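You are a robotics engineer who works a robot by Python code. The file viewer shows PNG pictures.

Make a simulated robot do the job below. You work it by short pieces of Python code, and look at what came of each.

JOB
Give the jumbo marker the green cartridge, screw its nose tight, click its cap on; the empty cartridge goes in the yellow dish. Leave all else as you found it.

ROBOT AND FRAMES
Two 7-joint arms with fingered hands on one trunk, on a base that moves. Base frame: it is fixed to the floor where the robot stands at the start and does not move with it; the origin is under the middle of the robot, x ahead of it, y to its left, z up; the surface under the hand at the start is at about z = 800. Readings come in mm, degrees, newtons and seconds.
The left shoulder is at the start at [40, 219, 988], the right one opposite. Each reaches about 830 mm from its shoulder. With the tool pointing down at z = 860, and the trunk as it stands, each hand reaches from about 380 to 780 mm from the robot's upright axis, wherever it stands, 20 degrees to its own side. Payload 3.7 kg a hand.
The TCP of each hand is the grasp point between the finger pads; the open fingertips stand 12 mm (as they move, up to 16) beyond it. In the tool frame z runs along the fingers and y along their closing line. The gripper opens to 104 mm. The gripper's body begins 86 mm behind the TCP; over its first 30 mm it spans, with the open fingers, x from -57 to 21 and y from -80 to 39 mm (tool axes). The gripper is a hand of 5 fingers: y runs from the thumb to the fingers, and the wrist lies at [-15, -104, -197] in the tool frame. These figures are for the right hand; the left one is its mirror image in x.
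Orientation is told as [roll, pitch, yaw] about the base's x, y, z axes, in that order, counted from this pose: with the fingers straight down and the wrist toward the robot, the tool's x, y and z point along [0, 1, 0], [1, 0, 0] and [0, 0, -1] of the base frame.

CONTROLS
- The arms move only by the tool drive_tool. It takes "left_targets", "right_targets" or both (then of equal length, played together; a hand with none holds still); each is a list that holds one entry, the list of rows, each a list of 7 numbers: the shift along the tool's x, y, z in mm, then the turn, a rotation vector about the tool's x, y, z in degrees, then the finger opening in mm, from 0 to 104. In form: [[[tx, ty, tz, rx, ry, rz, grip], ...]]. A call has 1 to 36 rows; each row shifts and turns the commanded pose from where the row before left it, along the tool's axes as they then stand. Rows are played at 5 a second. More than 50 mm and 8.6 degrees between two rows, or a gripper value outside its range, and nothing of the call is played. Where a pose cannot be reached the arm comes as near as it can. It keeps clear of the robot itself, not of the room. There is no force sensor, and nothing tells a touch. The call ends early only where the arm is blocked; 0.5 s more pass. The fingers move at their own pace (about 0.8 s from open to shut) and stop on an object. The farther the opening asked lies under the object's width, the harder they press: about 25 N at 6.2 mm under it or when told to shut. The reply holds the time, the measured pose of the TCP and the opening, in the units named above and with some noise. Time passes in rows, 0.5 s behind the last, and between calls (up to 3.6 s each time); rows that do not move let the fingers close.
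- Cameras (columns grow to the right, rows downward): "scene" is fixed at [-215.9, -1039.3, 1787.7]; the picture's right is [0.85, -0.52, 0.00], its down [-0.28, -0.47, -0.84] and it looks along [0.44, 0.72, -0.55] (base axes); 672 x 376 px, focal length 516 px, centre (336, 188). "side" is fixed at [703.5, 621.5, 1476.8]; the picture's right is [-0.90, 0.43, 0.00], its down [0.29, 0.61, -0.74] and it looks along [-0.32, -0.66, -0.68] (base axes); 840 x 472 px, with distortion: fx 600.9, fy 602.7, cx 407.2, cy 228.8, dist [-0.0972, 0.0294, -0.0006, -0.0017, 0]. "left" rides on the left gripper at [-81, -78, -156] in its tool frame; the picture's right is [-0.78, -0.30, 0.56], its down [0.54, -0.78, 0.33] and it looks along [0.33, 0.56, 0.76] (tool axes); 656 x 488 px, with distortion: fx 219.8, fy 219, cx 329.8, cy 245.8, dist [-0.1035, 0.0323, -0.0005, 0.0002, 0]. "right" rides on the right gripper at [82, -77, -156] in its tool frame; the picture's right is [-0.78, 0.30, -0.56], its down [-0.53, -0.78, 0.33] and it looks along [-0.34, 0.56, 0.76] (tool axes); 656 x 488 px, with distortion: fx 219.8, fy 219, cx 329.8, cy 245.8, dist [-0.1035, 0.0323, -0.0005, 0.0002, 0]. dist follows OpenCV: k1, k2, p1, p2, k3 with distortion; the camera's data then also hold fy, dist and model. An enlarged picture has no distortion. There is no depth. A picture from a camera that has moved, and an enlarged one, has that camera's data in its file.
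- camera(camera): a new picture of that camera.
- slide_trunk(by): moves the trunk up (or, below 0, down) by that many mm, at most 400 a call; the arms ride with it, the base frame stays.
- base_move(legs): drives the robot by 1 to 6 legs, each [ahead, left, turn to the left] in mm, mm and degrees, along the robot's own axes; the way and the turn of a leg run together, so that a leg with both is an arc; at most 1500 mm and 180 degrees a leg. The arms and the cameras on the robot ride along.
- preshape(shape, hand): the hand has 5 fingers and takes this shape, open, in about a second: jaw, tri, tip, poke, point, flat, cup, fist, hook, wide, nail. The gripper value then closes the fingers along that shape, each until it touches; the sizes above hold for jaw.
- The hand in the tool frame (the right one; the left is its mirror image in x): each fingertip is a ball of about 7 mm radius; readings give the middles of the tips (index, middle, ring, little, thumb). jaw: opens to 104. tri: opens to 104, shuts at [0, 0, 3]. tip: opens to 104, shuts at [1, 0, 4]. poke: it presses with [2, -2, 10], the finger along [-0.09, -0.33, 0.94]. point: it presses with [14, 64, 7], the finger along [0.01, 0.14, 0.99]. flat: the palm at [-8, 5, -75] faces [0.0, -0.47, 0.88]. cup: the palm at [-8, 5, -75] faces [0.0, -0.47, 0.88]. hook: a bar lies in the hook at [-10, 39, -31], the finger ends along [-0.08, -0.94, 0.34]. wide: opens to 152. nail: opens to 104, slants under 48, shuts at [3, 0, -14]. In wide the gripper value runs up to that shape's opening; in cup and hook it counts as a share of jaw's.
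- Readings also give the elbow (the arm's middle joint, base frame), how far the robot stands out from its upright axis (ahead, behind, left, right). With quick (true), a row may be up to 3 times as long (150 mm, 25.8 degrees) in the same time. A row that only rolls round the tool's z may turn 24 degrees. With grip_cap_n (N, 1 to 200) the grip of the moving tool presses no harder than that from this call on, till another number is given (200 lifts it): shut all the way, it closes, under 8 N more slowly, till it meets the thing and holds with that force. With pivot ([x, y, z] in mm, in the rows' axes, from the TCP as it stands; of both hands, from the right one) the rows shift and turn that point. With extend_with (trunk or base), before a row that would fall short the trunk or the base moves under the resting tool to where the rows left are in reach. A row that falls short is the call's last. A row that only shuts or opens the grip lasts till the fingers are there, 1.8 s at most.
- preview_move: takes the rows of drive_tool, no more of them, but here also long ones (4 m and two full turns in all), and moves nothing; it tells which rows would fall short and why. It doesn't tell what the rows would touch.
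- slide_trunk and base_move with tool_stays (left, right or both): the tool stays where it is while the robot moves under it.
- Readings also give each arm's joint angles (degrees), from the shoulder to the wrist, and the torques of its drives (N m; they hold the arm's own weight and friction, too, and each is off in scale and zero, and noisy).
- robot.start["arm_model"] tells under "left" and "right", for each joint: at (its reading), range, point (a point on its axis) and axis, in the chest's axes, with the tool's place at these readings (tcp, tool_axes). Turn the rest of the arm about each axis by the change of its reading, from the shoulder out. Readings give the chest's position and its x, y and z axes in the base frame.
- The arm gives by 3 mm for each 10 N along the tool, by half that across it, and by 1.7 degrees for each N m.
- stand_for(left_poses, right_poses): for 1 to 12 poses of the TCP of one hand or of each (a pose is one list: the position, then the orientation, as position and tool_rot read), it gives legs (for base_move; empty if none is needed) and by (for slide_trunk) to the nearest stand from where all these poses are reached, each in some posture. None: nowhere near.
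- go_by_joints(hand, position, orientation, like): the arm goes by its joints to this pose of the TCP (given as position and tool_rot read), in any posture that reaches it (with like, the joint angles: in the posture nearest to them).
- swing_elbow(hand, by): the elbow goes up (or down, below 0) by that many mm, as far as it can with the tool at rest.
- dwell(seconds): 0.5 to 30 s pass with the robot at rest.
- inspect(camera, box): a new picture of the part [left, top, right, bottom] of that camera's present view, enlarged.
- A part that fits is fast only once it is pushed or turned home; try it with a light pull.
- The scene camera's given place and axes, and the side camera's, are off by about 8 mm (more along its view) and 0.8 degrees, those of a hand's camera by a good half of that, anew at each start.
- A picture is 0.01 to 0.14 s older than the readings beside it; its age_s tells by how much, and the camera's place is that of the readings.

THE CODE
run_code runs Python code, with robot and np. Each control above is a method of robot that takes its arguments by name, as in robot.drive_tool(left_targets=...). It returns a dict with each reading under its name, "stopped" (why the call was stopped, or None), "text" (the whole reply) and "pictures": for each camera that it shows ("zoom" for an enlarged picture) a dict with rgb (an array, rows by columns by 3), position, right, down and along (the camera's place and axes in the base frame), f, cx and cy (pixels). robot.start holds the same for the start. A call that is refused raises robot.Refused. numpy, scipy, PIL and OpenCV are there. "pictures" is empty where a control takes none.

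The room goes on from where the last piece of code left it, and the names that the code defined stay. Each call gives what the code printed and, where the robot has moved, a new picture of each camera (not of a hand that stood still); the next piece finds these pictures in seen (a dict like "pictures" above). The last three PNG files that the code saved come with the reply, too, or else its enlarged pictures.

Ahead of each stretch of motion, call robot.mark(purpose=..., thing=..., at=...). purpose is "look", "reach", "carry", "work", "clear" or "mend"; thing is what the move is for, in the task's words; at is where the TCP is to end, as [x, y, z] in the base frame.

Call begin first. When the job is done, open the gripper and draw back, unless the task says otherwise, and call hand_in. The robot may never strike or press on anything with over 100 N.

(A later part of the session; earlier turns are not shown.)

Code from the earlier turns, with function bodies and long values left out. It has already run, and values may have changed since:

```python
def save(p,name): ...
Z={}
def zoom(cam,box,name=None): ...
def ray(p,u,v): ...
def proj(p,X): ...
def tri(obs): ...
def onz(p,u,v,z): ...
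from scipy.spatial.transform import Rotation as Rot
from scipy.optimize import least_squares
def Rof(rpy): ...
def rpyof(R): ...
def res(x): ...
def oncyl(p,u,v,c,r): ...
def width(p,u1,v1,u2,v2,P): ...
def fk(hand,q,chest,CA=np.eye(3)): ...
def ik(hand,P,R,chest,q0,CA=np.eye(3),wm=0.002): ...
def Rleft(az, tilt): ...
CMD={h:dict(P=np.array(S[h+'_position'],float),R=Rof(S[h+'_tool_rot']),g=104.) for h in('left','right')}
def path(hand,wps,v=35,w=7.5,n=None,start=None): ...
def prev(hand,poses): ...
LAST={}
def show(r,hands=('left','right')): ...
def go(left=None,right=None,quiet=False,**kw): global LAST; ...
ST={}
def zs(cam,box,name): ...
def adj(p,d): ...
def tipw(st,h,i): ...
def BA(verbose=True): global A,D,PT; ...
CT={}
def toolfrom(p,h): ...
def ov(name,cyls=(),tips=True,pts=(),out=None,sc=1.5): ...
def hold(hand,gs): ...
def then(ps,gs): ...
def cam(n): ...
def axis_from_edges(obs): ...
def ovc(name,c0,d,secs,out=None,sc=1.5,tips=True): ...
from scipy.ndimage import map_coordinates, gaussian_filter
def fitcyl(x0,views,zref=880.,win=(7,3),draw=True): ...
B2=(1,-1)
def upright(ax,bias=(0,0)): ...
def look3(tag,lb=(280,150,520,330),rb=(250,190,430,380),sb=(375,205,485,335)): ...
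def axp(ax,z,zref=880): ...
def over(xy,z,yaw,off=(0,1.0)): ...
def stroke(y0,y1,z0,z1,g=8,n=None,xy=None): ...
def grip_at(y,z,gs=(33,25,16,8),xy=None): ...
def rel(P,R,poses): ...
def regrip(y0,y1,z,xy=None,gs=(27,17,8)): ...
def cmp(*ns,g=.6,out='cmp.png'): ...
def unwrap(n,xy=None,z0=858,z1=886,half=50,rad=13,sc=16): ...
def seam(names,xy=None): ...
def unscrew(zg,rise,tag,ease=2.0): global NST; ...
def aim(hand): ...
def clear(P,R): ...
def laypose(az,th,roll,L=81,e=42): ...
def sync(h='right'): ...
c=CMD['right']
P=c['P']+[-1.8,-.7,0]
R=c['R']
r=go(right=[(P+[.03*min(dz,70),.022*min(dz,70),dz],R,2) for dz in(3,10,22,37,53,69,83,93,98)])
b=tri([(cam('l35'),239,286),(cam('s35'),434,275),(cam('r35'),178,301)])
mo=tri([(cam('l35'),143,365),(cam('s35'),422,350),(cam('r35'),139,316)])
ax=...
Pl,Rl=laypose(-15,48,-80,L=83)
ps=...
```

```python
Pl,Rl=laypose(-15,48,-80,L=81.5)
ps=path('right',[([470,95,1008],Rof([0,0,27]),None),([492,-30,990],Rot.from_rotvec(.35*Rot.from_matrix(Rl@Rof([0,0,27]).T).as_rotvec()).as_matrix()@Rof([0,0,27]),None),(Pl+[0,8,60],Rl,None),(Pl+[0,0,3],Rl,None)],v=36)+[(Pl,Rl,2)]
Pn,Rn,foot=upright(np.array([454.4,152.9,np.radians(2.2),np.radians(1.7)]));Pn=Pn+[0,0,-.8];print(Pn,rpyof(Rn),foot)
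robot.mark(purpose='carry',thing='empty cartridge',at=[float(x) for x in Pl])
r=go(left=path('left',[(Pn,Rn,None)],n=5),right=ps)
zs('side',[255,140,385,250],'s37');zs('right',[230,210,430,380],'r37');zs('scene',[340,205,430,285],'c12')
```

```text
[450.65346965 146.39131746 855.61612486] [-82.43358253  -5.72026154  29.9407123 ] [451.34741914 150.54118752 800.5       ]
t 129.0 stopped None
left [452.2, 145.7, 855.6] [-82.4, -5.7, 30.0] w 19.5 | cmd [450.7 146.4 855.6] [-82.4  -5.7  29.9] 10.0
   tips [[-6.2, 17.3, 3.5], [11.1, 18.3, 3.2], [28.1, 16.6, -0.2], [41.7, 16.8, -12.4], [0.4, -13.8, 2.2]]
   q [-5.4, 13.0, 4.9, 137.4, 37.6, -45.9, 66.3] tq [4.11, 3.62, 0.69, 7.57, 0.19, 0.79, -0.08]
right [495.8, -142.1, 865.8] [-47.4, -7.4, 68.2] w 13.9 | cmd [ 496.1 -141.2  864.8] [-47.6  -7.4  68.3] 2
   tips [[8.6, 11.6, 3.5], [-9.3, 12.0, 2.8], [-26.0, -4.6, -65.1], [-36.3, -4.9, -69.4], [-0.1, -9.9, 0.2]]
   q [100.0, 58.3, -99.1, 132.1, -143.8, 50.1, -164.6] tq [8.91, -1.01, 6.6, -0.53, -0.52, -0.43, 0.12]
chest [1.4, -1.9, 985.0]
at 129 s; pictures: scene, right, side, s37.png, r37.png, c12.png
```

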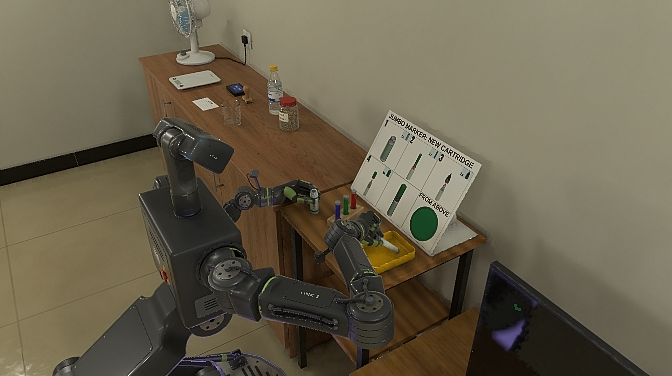

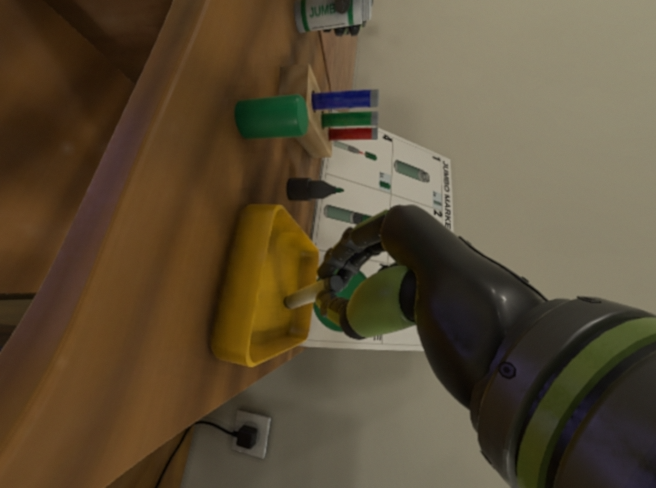

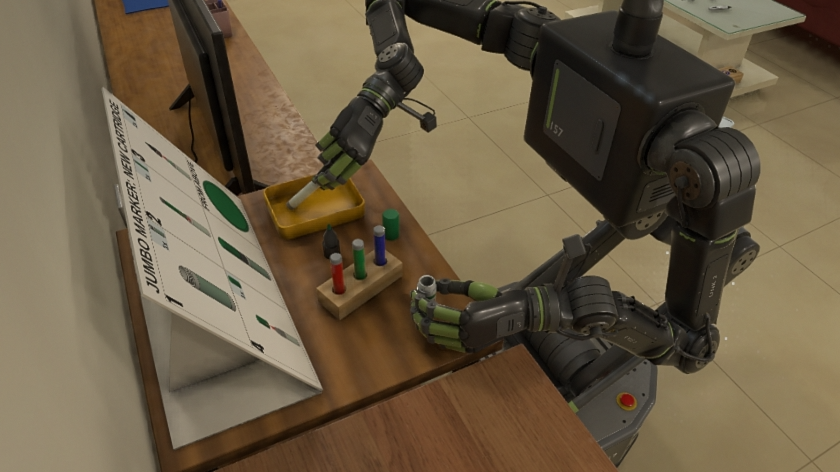

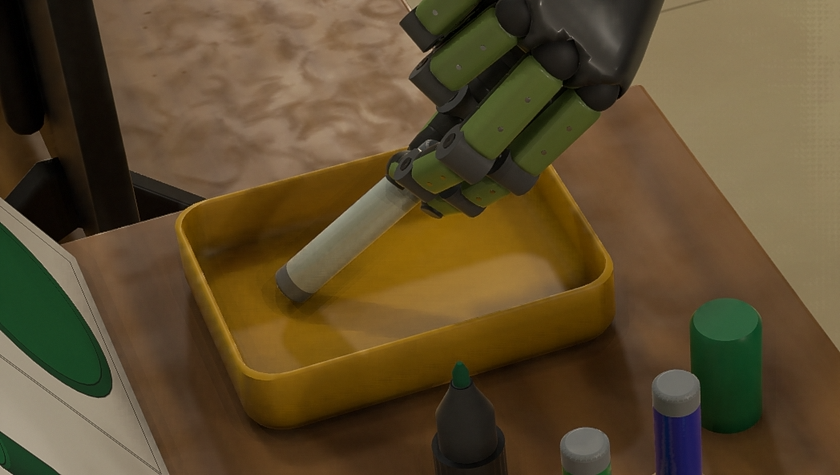

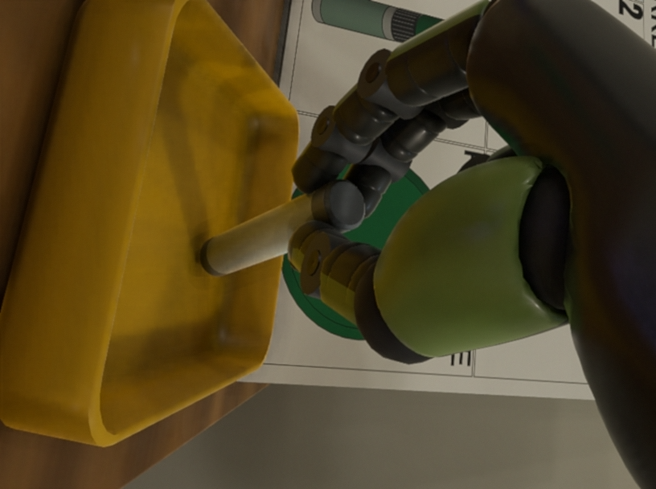

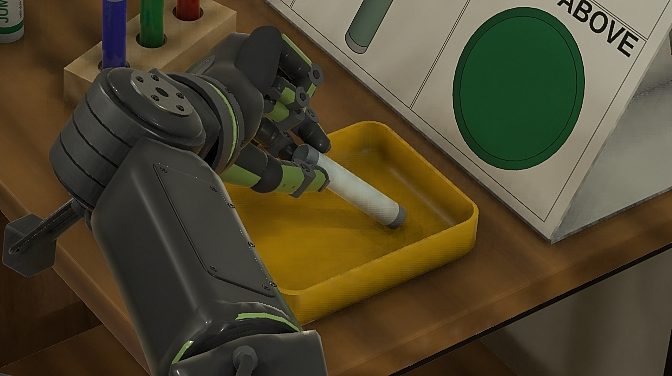

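```python
zs('right',[280,0,390,60],'r38');zs('scene',[290,160,345,220],'c13');zs('side',[385,245,465,335],'s38');zs('left',[300,230,400,320],'l38')
ax=fitcyl([451.5,150.5,0,0],{'l38':[(850,872,13,B2)],'r38':[(806,868,13,B2)],'s38':[(850,872,13,B2)],'c13':[(808,872,13,B2)]},win=(12,5,3))
robot.mark(purpose='clear',thing='empty cartridge',at=[float(x) for x in Pl])
r=go(right=hold('right',[18,28,38]))
zs('side',[255,140,385,250],'s39');cmp('l38','s38')
```

```text
axis [450.4  150.04] tilt deg [-0.82  0.64] {('l38', 13, -1): (-0.07, 12), ('l38', 13, 1): (-0.12, 7), ('r38', 13, 1): (0.21, 13), ('r38', 13, -1): (-0.03, 18), ('s38', 13, 1): (-0.02, 11), ('s38', 13, -1): (-0.02, 8), ('c13', 13, 1): (0.02, 32), ('c13', 13, -1): (0.21, 29)}
t 130.9 stopped None
right [495.8, -142.1, 865.9] [-47.4, -7.4, 68.2] w 36.5 | cmd [ 496.1 -141.2  864.8] [-47.6  -7.4  68.3] 38
   tips [[8.9, 25.8, 3.6], [-8.6, 26.7, 3.7], [-24.8, -6.8, -56.6], [-37.4, -7.6, -61.5], [0.0, -26.6, 2.5]]
   q [100.0, 58.3, -99.1, 132.1, -143.8, 50.1, -164.6] tq [8.78, -0.3, 6.93, -0.46, -0.54, -0.49, 0.17]
chest [1.4, -1.9, 985.0]
at 131 s; pictures: scene, right, side, l38.png, s39.png, cmp.png
```

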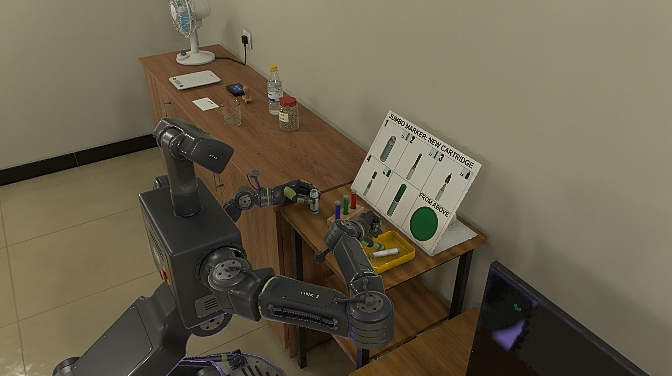

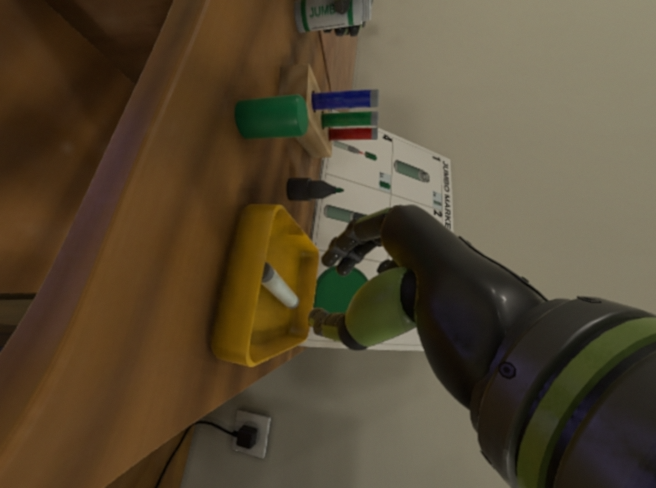

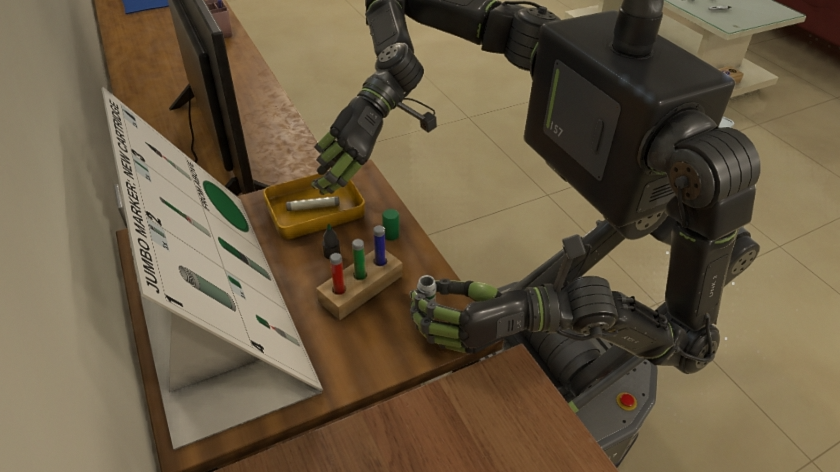

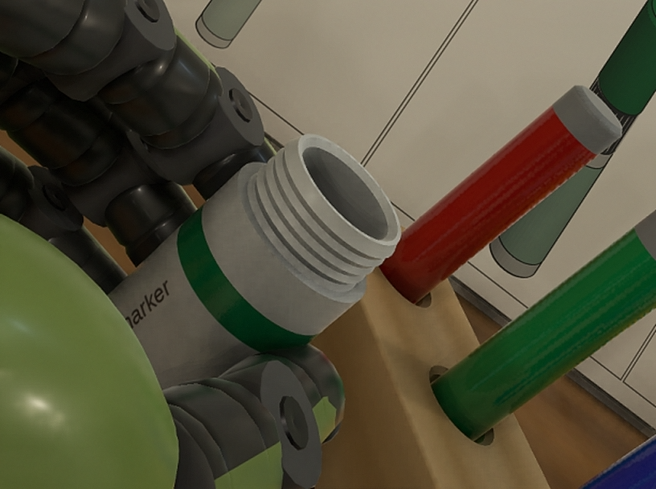

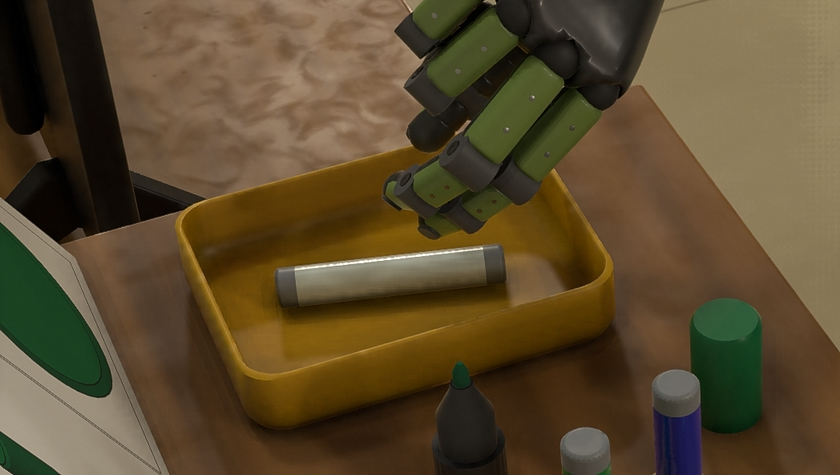

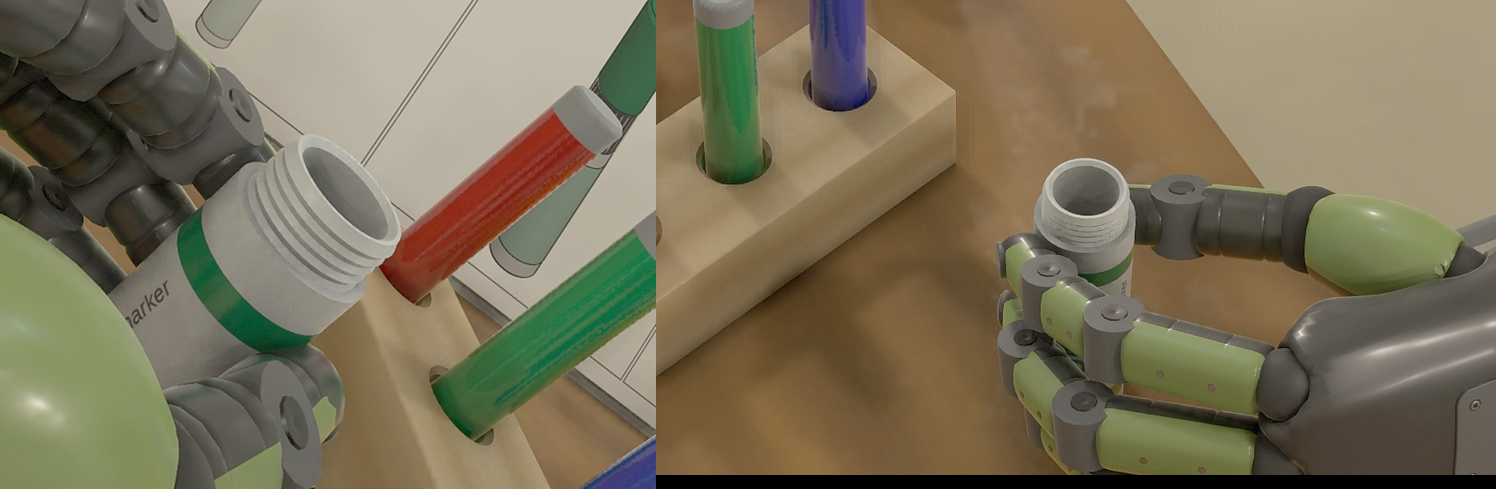

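```python
G=np.array([510.2,56.3]);c=CMD['right']
Re=Rof([0,0,-40]);dv=Rot.from_matrix(Re@c['R'].T).as_rotvec();Rm=lambda t:Rot.from_rotvec(t*dv).as_matrix()@c['R']
OFC=(-0.4,1.6)
ps=path('right',[(c['P']+[0,10,45],Rm(.15),36),([505,-40,950],Rm(.55),34),([509,45,945],Rm(.88),32),over(G,920,-40,OFC)+(31,),over(G,887.5,-40,OFC)+(30,)],v=34)
print(len(ps),prev('right',ps))
robot.mark(purpose='reach',thing='green cartridge',at=[510,56,887.5])
r=go(right=ps)
zs('left',[370,230,490,330],'l40');zs('side',[315,205,405,295],'s40');zs('right',[260,230,400,345],'r40')
```

```text
21 every row is in reach
right fingertips at the last pose, as now bent (base frame): [[535.0, 47.0, 884.0], [524.0, 34.0, 884.0], [488.0, 43.0, 944.0], [480.0, 34.0, 950.0], [490.0, 74.0, 885.0]]
t 135.6 stopped None
right [509.2, 57.6, 887.4] [-0.3, 0.2, -40.1] w 29.8 | cmd [509.2  57.6 887.5] [ -0.  -0. -40.] 29.999999999999996
   tips [[9.5, 22.0, 3.8], [-9.0, 22.8, 4.2], [-24.8, -7.2, -55.1], [-36.1, -8.9, -61.9], [-0.3, -23.4, 3.6]]
   q [109.7, -5.3, -97.0, 73.5, -102.0, 104.0, -66.3] tq [12.26, 2.69, 5.12, -2.33, -0.49, 0.1, 0.07]
chest [1.0, 1.7, 988.2]
at 136 s; pictures: scene, right, side, l40.png, s40.png, r40.png
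```

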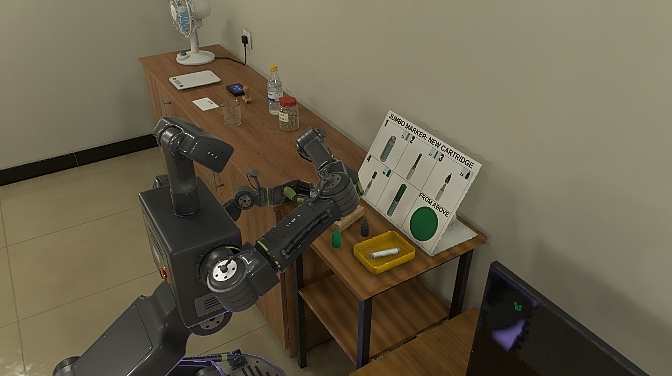

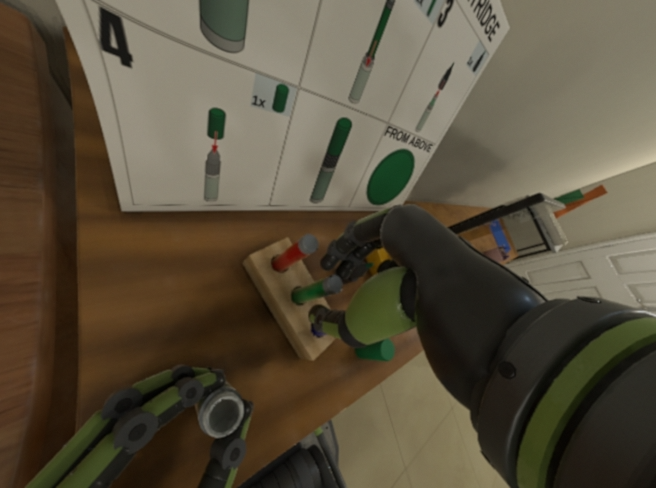

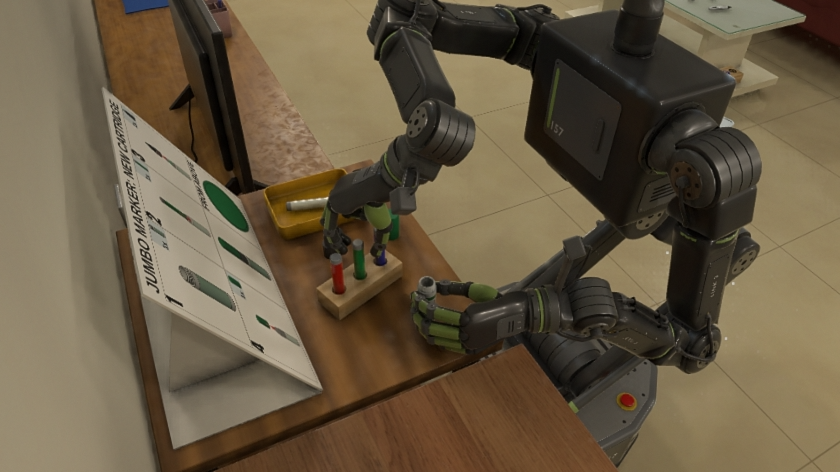

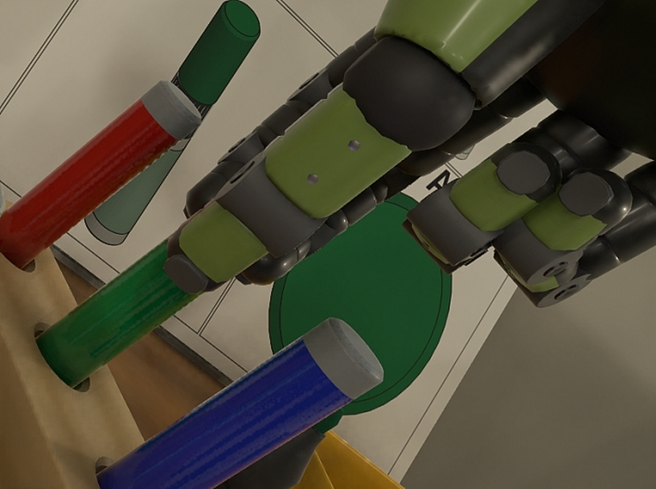

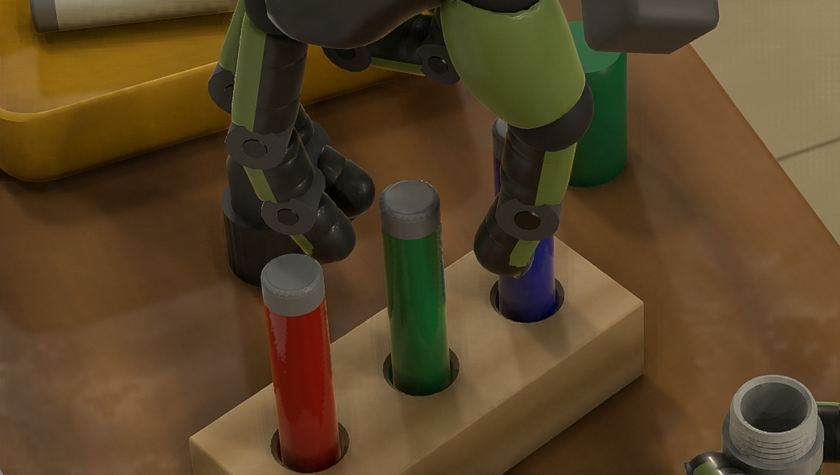

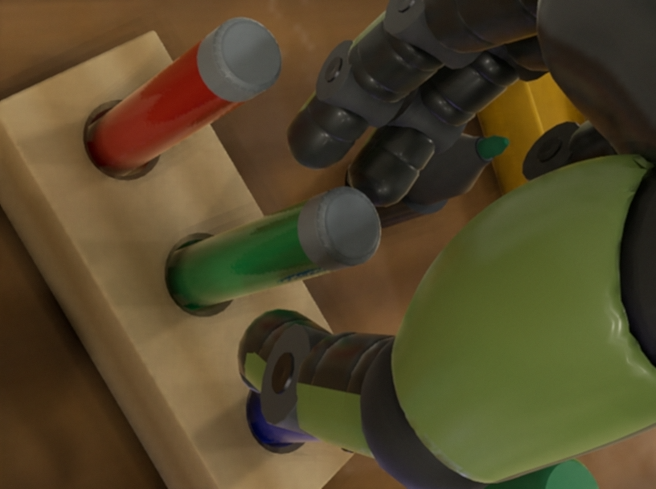

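```python
gt=tri([(cam('s40'),410,201),(cam('r40'),351,225)]);print('green top',gt)
ti=tri([(cam('s40'),332,238),(cam('r40'),320,136)]);tm=tri([(cam('s40'),351,192),(cam('r40'),383,173)]);tt=tri([(cam('s40'),500,247),(cam('r40'),279,352)])
print(ti,tm,tt);print([tipw(LAST,'right',i).round(1) for i in(0,1,4)])
R=Rof(LAST['right_tool_rot']);ctr=((ti[0]+tm[0])/2+tt[0])/2;print('green rel tips',(R.T@(gt[0]-ctr)).round(1),'rel TCP',(R.T@(gt[0]-LAST['right_position'])).round(1))
zs('right',[180,375,270,450],'r41');ov('r40',[(PT['green'],7.8)])
```

```text
green top (array([512.7,  60.3, 901.3]), [1.3, 1.3])
(array([532.8,  54.1, 891. ]), [1.5, 1.5]) (array([522.4,  41.5, 892.5]), [1.5, 1.5]) (array([493.4,  73.8, 887.4]), [0.8, 0.8])
[array([532.1,  50.7, 883.5]), array([520.8,  36. , 883.2]), array([491.1,  72.4, 883.9])]
green rel tips [  1.    2.  -11.7] rel TCP [  4.2   0.9 -13.9]
at 136 s; pictures: r41.png, r40_ov.png
```

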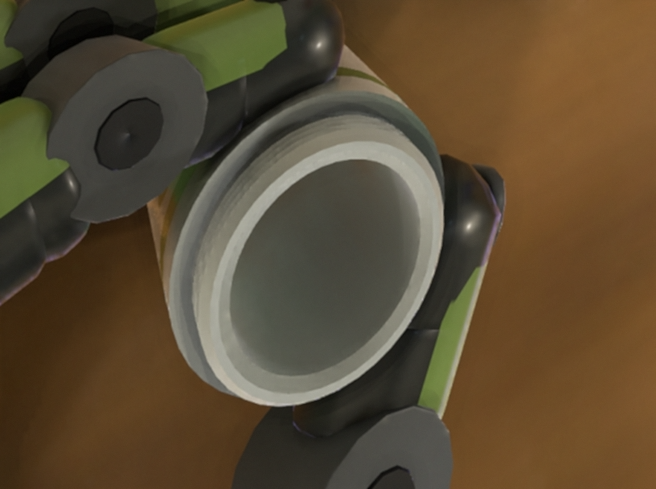

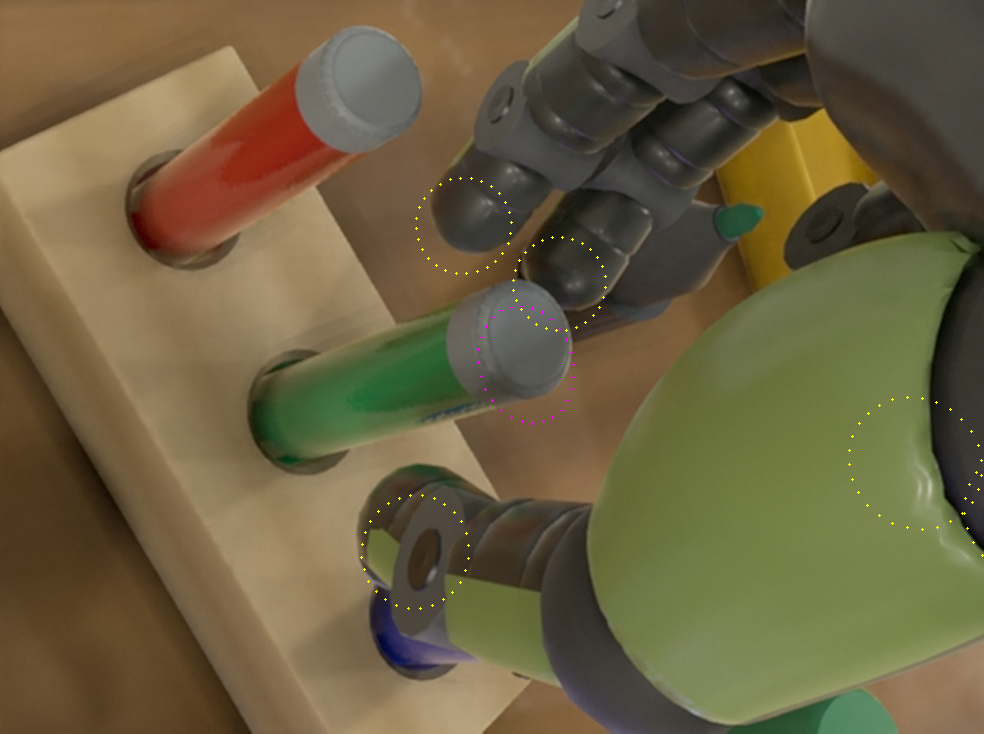

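```python
for k in Z:
    if k[0] in 'rl' and k in ST:
        h='right' if k[0]=='r' else 'left';st=ST[k];R=Rof(st[h+'_tool_rot']);p=Z[k]
        B=np.stack([p['right'],p['down'],p['along']],1)
        dr=np.degrees(Rot.from_matrix((R.T@B)@CT[h][1].T).as_rotvec())
        if h=='right' or k in('l1','l3','l4','l10','l13','l31','l35','l38','l40'): print(k,st[h+'_tool_rot'],(R.T@(p['position']-np.array(st[h+'_position']))).round(1),dr.round(2))
```

```text
r1 [0.1, 0.1, 0.1] [  79.5  -75.8 -155.5] [-0.  0.  0.]
r2 [0.1, 0.1, 0.1] [  79.5  -75.8 -155.5] [-0.  0.  0.]
r3 [0.1, 0.1, 0.1] [  79.5  -75.8 -155.5] [-0.  0.  0.]
l1 [0.0, 0.0, 0.0] [ -79.5  -76.9 -155.7] [ 0. -0. -0.]
r4 [0.1, 0.1, 0.1] [  79.5  -75.8 -155.5] [-0.  0.  0.]
r5 [0.1, 0.1, 0.1] [  79.5  -75.8 -155.5] [-0.  0.  0.]
r6 [0.1, 0.1, 0.1] [  79.5  -75.8 -155.5] [-0.  0.  0.]
l3 [-83.8, 0.1, 30.1] [ -80.2  -76.2 -155.9] [ 0.05 -0.14 -0.02]
r7 [-0.1, -0.2, 14.7] [  80.1  -76.  -156.2] [ 0.1   0.21 -0.04]
l4 [-83.8, 0.0, 30.1] [ -78.9  -76.8 -155.2] [ 0.01 -0.2   0.08]
r8 [-0.1, -0.1, 14.7] [  80.1  -76.2 -156.1] [ 0.02  0.21 -0.02]
l10 [-82.6, -2.7, 30.1] [ -80.8  -77.4 -156.9] [-0.03 -0.15 -0.1 ]
r10 [-0.1, -0.1, 14.7] [  79.2  -76.8 -155. ] [ 0.03  0.17 -0.08]
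r11 [-0.2, -0.1, 15.1] [  79.8  -77.1 -155.3] [ 0.03  0.26 -0.01]
r12 [-0.2, -0.1, 15.1] [  79.3  -77.4 -157.2] [ 0.08  0.32 -0.21]
r13 [-0.2, -0.1, 15.1] [  79.3  -77.4 -157.2] [ 0.08  0.32 -0.21]
l13 [-82.6, -3.1, 30.1] [ -80.4  -75.9 -155.1] [-0.07 -0.    0.11]
r14 [-0.2, -0.1, -32.8] [  80.8  -74.7 -156. ] [ 0.13  0.12 -0.11]
r15 [-0.1, 0.1, 66.3] [  80.9  -79.1 -155.5] [-0.04  0.11 -0.14]
r24 [-0.2, 0.2, 65.9] [  79.2  -77.4 -157.8] [ 0.1   0.28 -0.15]
r28 [-0.2, 0.1, 66.0] [  79.6  -78.6 -155.5] [ 0.04  0.24 -0.09]
l31 [-82.6, -2.9, 30.1] [ -81.   -76.2 -153.7] [0.05 0.03 0.15]
r31 [-0.1, -0.1, 14.8] [  79.7  -76.1 -155.9] [ 0.14  0.25 -0.15]
r32 [-0.1, -0.1, 14.8] [  79.7  -76.1 -155.9] [ 0.14  0.25 -0.15]
r33 [-0.1, -0.1, 14.8] [  79.7  -76.1 -155.9] [ 0.14  0.25 -0.15]
r34 [-0.3, 0.2, 25.0] [  79.3  -79.1 -156.7] [ 0.08  0.2  -0.17]
l35 [-82.6, -2.9, 30.1] [ -80.2  -75.3 -156. ] [ 0.05 -0.04  0.1 ]
r35 [-0.3, 0.2, 25.0] [  78.5  -76.1 -156.2] [ 0.11  0.26 -0.08]
r36 [-0.3, 0.2, 25.0] [  78.5  -76.1 -156.2] [ 0.11  0.26 -0.08]
r37 [-47.4, -7.4, 68.2] [  79.6  -78.6 -154.7] [ 0.19  0.13 -0.11]
r38 [-47.4, -7.4, 68.2] [  79.6  -78.6 -154.7] [ 0.19  0.13 -0.11]
l38 [-82.4, -5.7, 30.0] [ -80.7  -77.1 -156.4] [-0.01 -0.06  0.08]
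l40 [-82.4, -5.7, 30.0] [ -80.   -75.8 -155.2] [-0.18  0.04 -0.07]
r40 [-0.3, 0.2, -40.1] [  80.1  -74.7 -156.5] [-0.18  0.21 -0.11]
r41 [-0.3, 0.2, -40.1] [  80.1  -74.7 -156.5] [-0.18  0.21 -0.11]
at 136 s; pictures: none, as the robot has not moved
```

```python
c=CMD['right'];P=c['P']+c['R']@np.array([.6,0,0]);R=c['R']
robot.mark(purpose='reach',thing='green cartridge',at=[float(x) for x in P])
go(right=[(P,R,g) for g in(25,19,14,6,2)],grip_cap_n=14)
mo=tri([(cam('l38'),349,196),(cam('s38'),428,190)]);print('mouth',mo)
M2=mo[0][:2].copy()
ps=[(P+[0,0,dz],R,2) for dz in(4,14,30)]
ps+=path('right',[(P+[0,1,62],Rof([0,0,-37]),None),([495,82,984],Rof([0,0,-20]),None),([462,132,990],Rof([0,0,3]),None),over(M2,974,10,OFC)+(None,)],v=26,start=dict(P=ps[-1][0],R=R,g=2))
print(len(ps),prev('right',ps)[:50])
robot.mark(purpose='carry',thing='green cartridge',at=[float(M2[0]),float(M2[1]),974])
r=go(right=ps)
zs('left',[320,150,500,310],'l42');zs('side',[385,215,470,310],'s42');zs('right',[250,240,380,340],'r42')
```

```text
t 137.9 stopped None
right [509.3, 56.7, 888.0] [-0.3, 0.1, -40.1] w 13.3 | cmd [509.6  58.1 887.5] [ -0.  -0. -40.] 2
   tips [[8.9, 11.8, 2.8], [-8.5, 12.0, 3.1], [-25.0, -6.6, -62.0], [-36.0, -7.0, -67.9], [0.4, -9.9, 1.0]]
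   q [109.7, -5.5, -97.0, 73.2, -102.0, 103.9, -66.4] tq [12.12, 2.58, 5.17, -2.35, -0.37, 0.09, 0.11]
chest [1.0, 1.6, 988.2]
mouth (array([450.5, 149.2, 882. ]), [0.1, 0.1])
14 every row is in reach
right fingertips at the last
t 141.6 stopped None
right [448.1, 147.1, 975.7] [0.0, 0.0, 9.9] w 12.1 | cmd [448.9 149.3 974. ] [-0.  0. 10.] 2.0
   tips [[8.9, 11.8, 2.8], [-8.5, 12.0, 3.1], [-24.7, -3.5, -66.6], [-37.0, -4.1, -70.7], [0.8, -10.2, 2.0]]
   q [118.5, -4.2, -87.0, 81.2, -98.1, 86.4, -103.0] tq [10.89, 5.52, 6.06, -2.85, -0.48, -0.35, 0.16]
chest [0.8, 1.8, 988.4]
at 142 s; pictures: scene, right, side, l42.png, s42.png, r42.png
```

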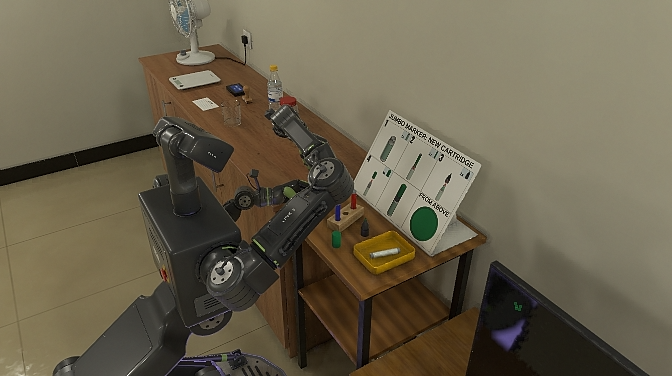

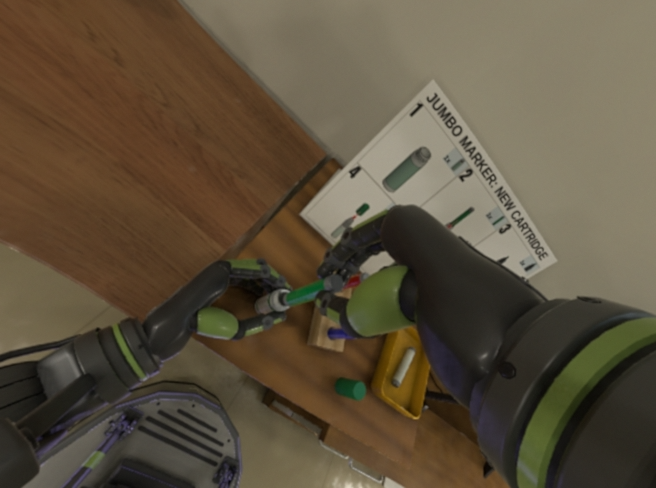

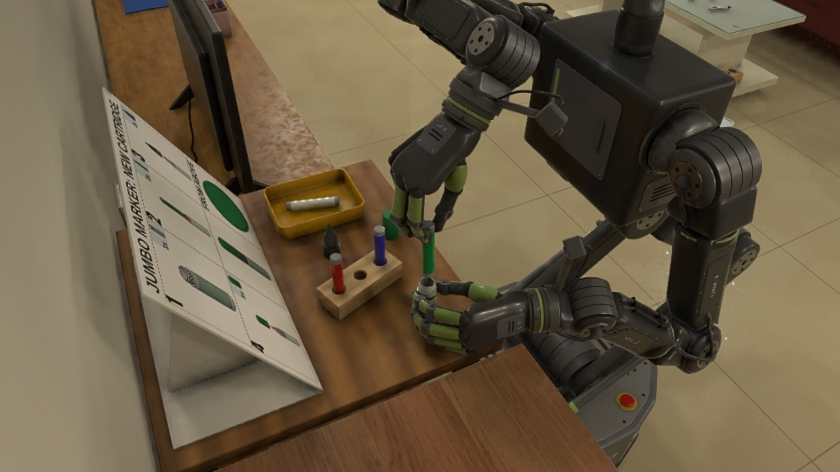

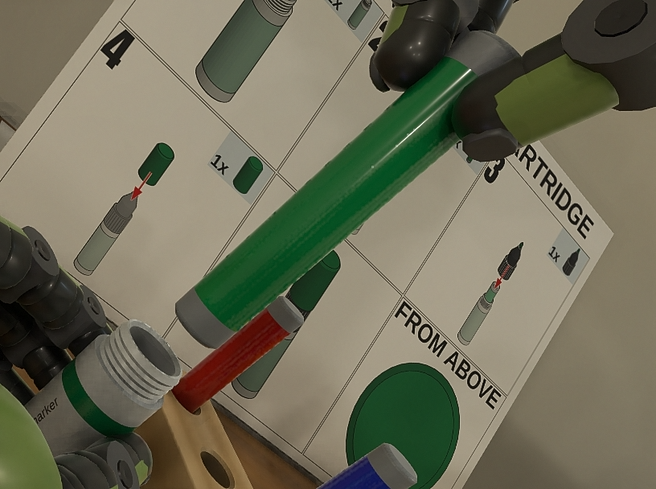

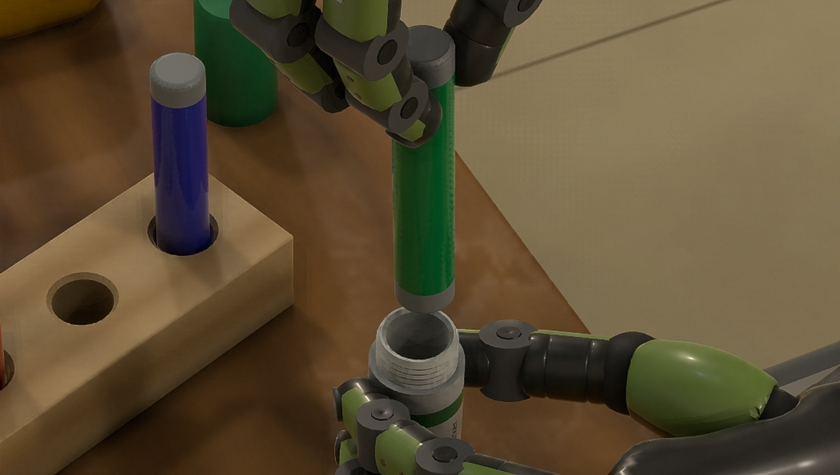

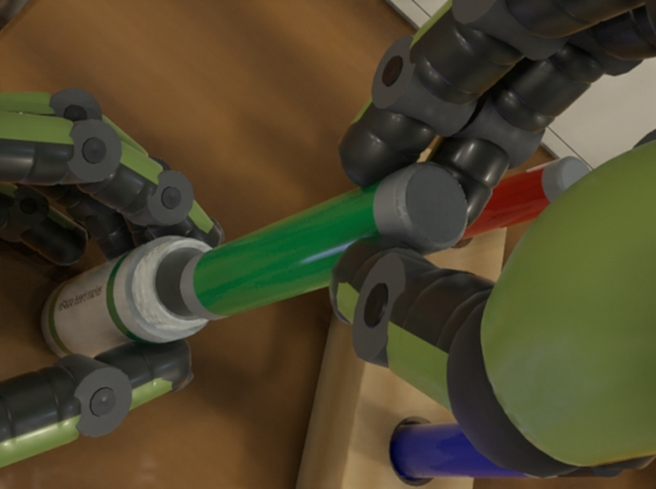

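```python
axc=fitcyl([448.5,148,0.02,0.0],{'l42':[(900,962,7.8,B2)],'s42':[(900,935,7.8,B2)]},zref=897,win=(12,5,3),draw=False)
mo=tri([(cam('l42'),154,349),(cam('s42'),418,335)]);print('mouth',mo)
print('bottom',tri([(cam('l42'),196,327),(cam('s42'),425,293)]),'top',tri([(cam('l42'),497,48),(cam('s42'),426,46)]))
def circfit(name,c0,rad,win=4,arc=None):
    # fit a horizontal circle's centre (x,y at fixed z) to edges in one picture
    c=np.array(c0,float);p=cam(name);G=gaussian_filter(np.sqrt(Z[name]['rgb'].astype(float)),(.8,.8,0))
    for w in(win,2):
        pts=[]
        for a in np.radians(np.arange(0,360,6)):
            d=np.array([np.cos(a),np.sin(a),0]);u=proj(p,[c+rad*d,c+rad*d+np.cross([0,0,1],d)*.2]);t=u[1]-u[0];t/=np.linalg.norm(t);nn=np.array([-t[1],t[0]])
            ss=np.arange(-w,w+.01,.25);pp=u[0]+np.outer(ss,nn);pr=np.stack([map_coordinates(G[...,k],pp[:,::-1].T,order=1) for k in range(3)],1)
            g=np.linalg.norm(np.gradient(pr,axis=0),axis=1);i=g.argmax()
            if 0<i<len(ss)-1: pts.append(onz(p,*pp[i],c[2]))
        pts=np.array(pts);s=least_squares(lambda x:np.linalg.norm(pts[:,:2]-x,axis=1)-rad,c[:2],loss='cauchy',f_scale=.3);c[:2]=s.x
    return c
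for k in('l42','s42'):
    t=np.linspace(0,2*np.pi,32,endpoint=False);cir=lambda c,r:np.array(c)+r*np.stack([np.cos(t),np.sin(t),0*t],1)
    ov(k,[(mo[0],9.2),(mo[0],11.2)],False,[cir(axp(axc,z,897),7.8) for z in(895.5,984)],sc=2)
```

```text
axis [447.88 149.08] tilt deg [ 2.92 -1.01] {('l42', 7.8, 1): (-0.05, 32), ('l42', 7.8, -1): (-0.06, 32), ('s42', 7.8, 1): (-0.16, 16), ('s42', 7.8, -1): (-0.29, 15)}
mouth (array([450.7, 150.9, 882.2]), [0.4, 0.4])
bottom (array([448. , 149. , 895.4]), [0.3, 0.3]) top (array([450.8, 149.5, 983.9]), [0.5, 0.5])
at 142 s; pictures: l42_ov.png, s42_ov.png
```

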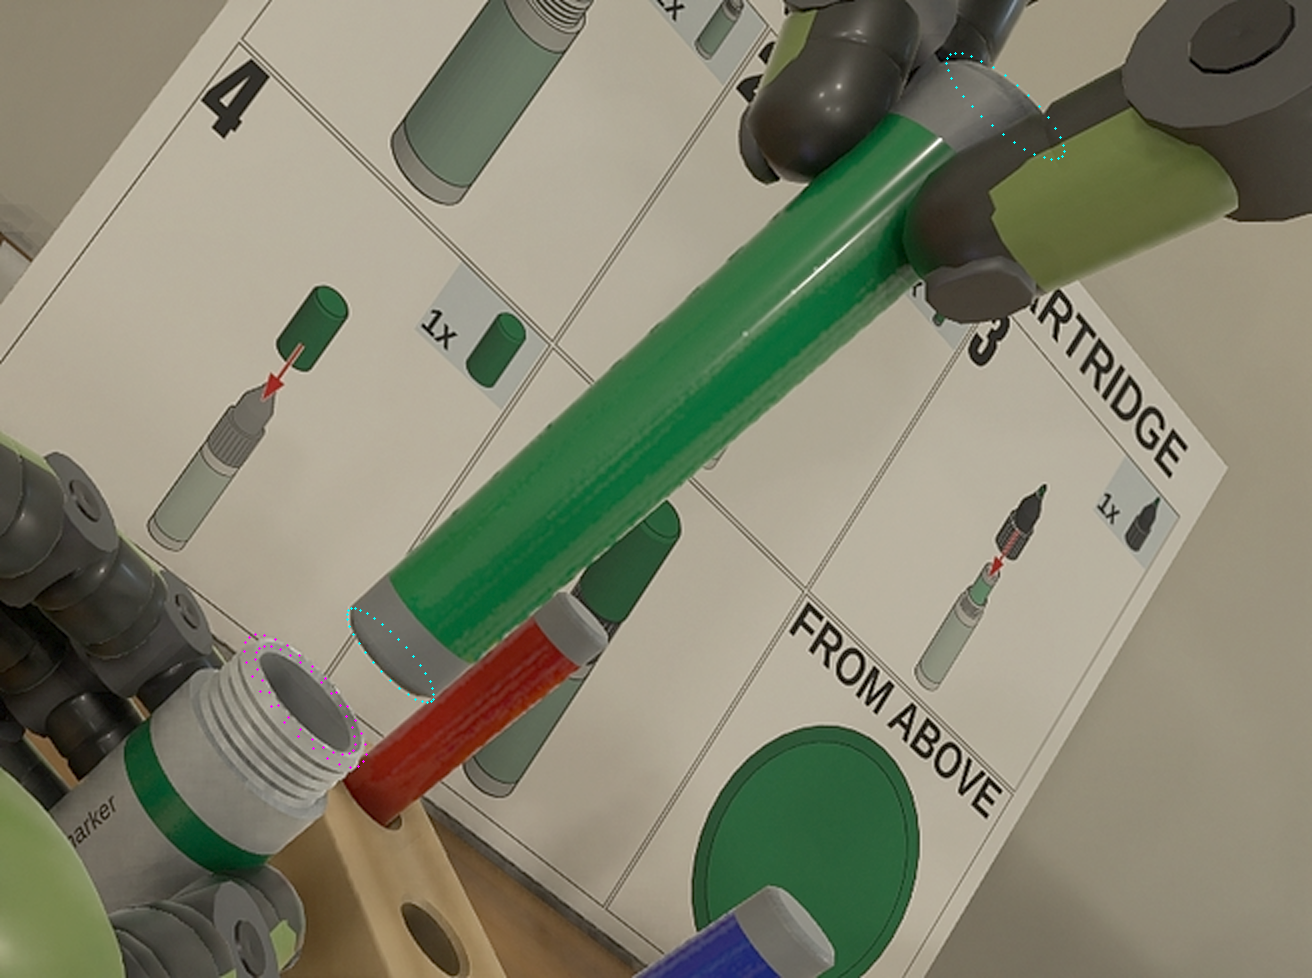

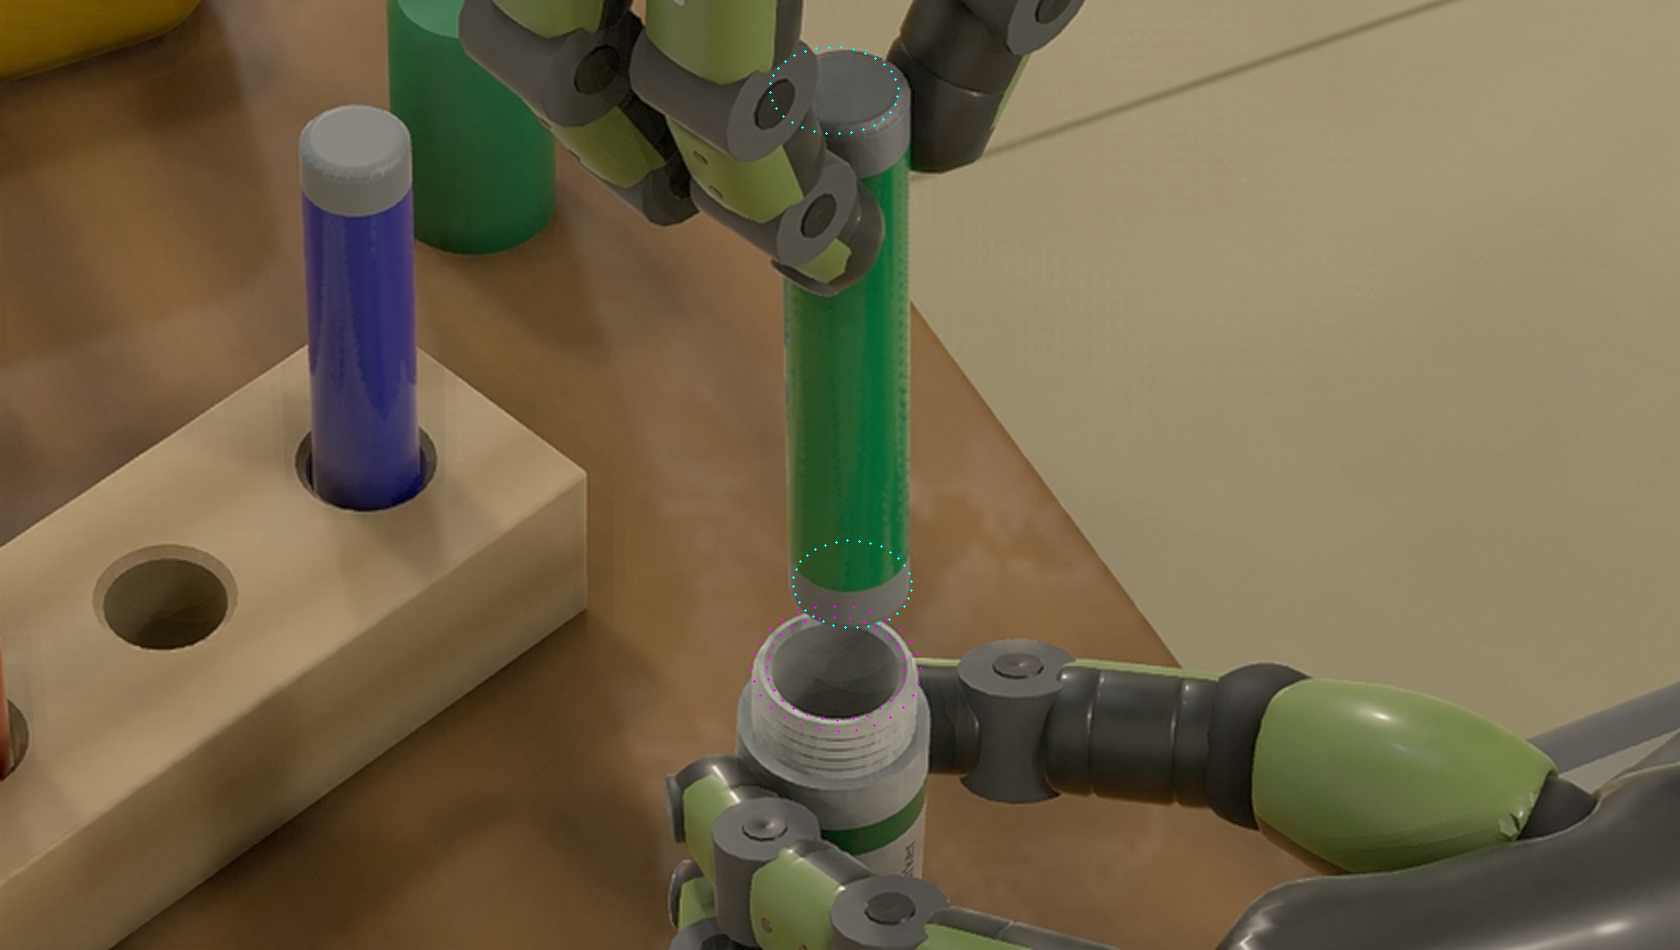

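```python
def realign(bot,tilt,target,hand='right'):
    c=CMD[hand];d=np.array([np.tan(np.radians(tilt[0])),np.tan(np.radians(tilt[1])),1.]);d/=np.linalg.norm(d)
    Rc=Rot.from_rotvec(np.cross(d,[0,0,1.])).as_matrix();bot=np.array(bot,float)
    return np.array(target,float)+Rc@(c['P']-bot),Rc@c['R']
P,R=realign([448.1,148.9,895.4],(1.9,0.2),[450.7,150.9,885.5])
robot.mark(purpose='carry',thing='green cartridge',at=[float(x) for x in P])
r=go(right=path('right',[(P,R,None)],n=4))
zs('left',[330,200,440,300],'l43');zs('side',[400,255,455,315],'s43');zs('right',[250,240,380,340],'r43')
```

```text
t 142.9 stopped None
right [448.6, 149.8, 964.5] [-0.2, -1.7, 9.9] w 12.1 | cmd [448.8 151.  964.1] [-0.1 -1.9 10. ] 2.0
   tips [[8.9, 11.8, 2.8], [-9.0, 12.4, 3.6], [-24.7, -3.5, -66.6], [-37.0, -4.1, -70.7], [0.8, -10.2, 2.0]]
   q [117.9, -4.1, -88.2, 83.4, -100.4, 85.2, -100.5] tq [11.0, 4.3, 6.23, -3.01, -0.48, -0.21, 0.1]
chest [0.8, 1.7, 988.4]
at 143 s; pictures: scene, right, side, l43.png, s43.png, r43.png
```

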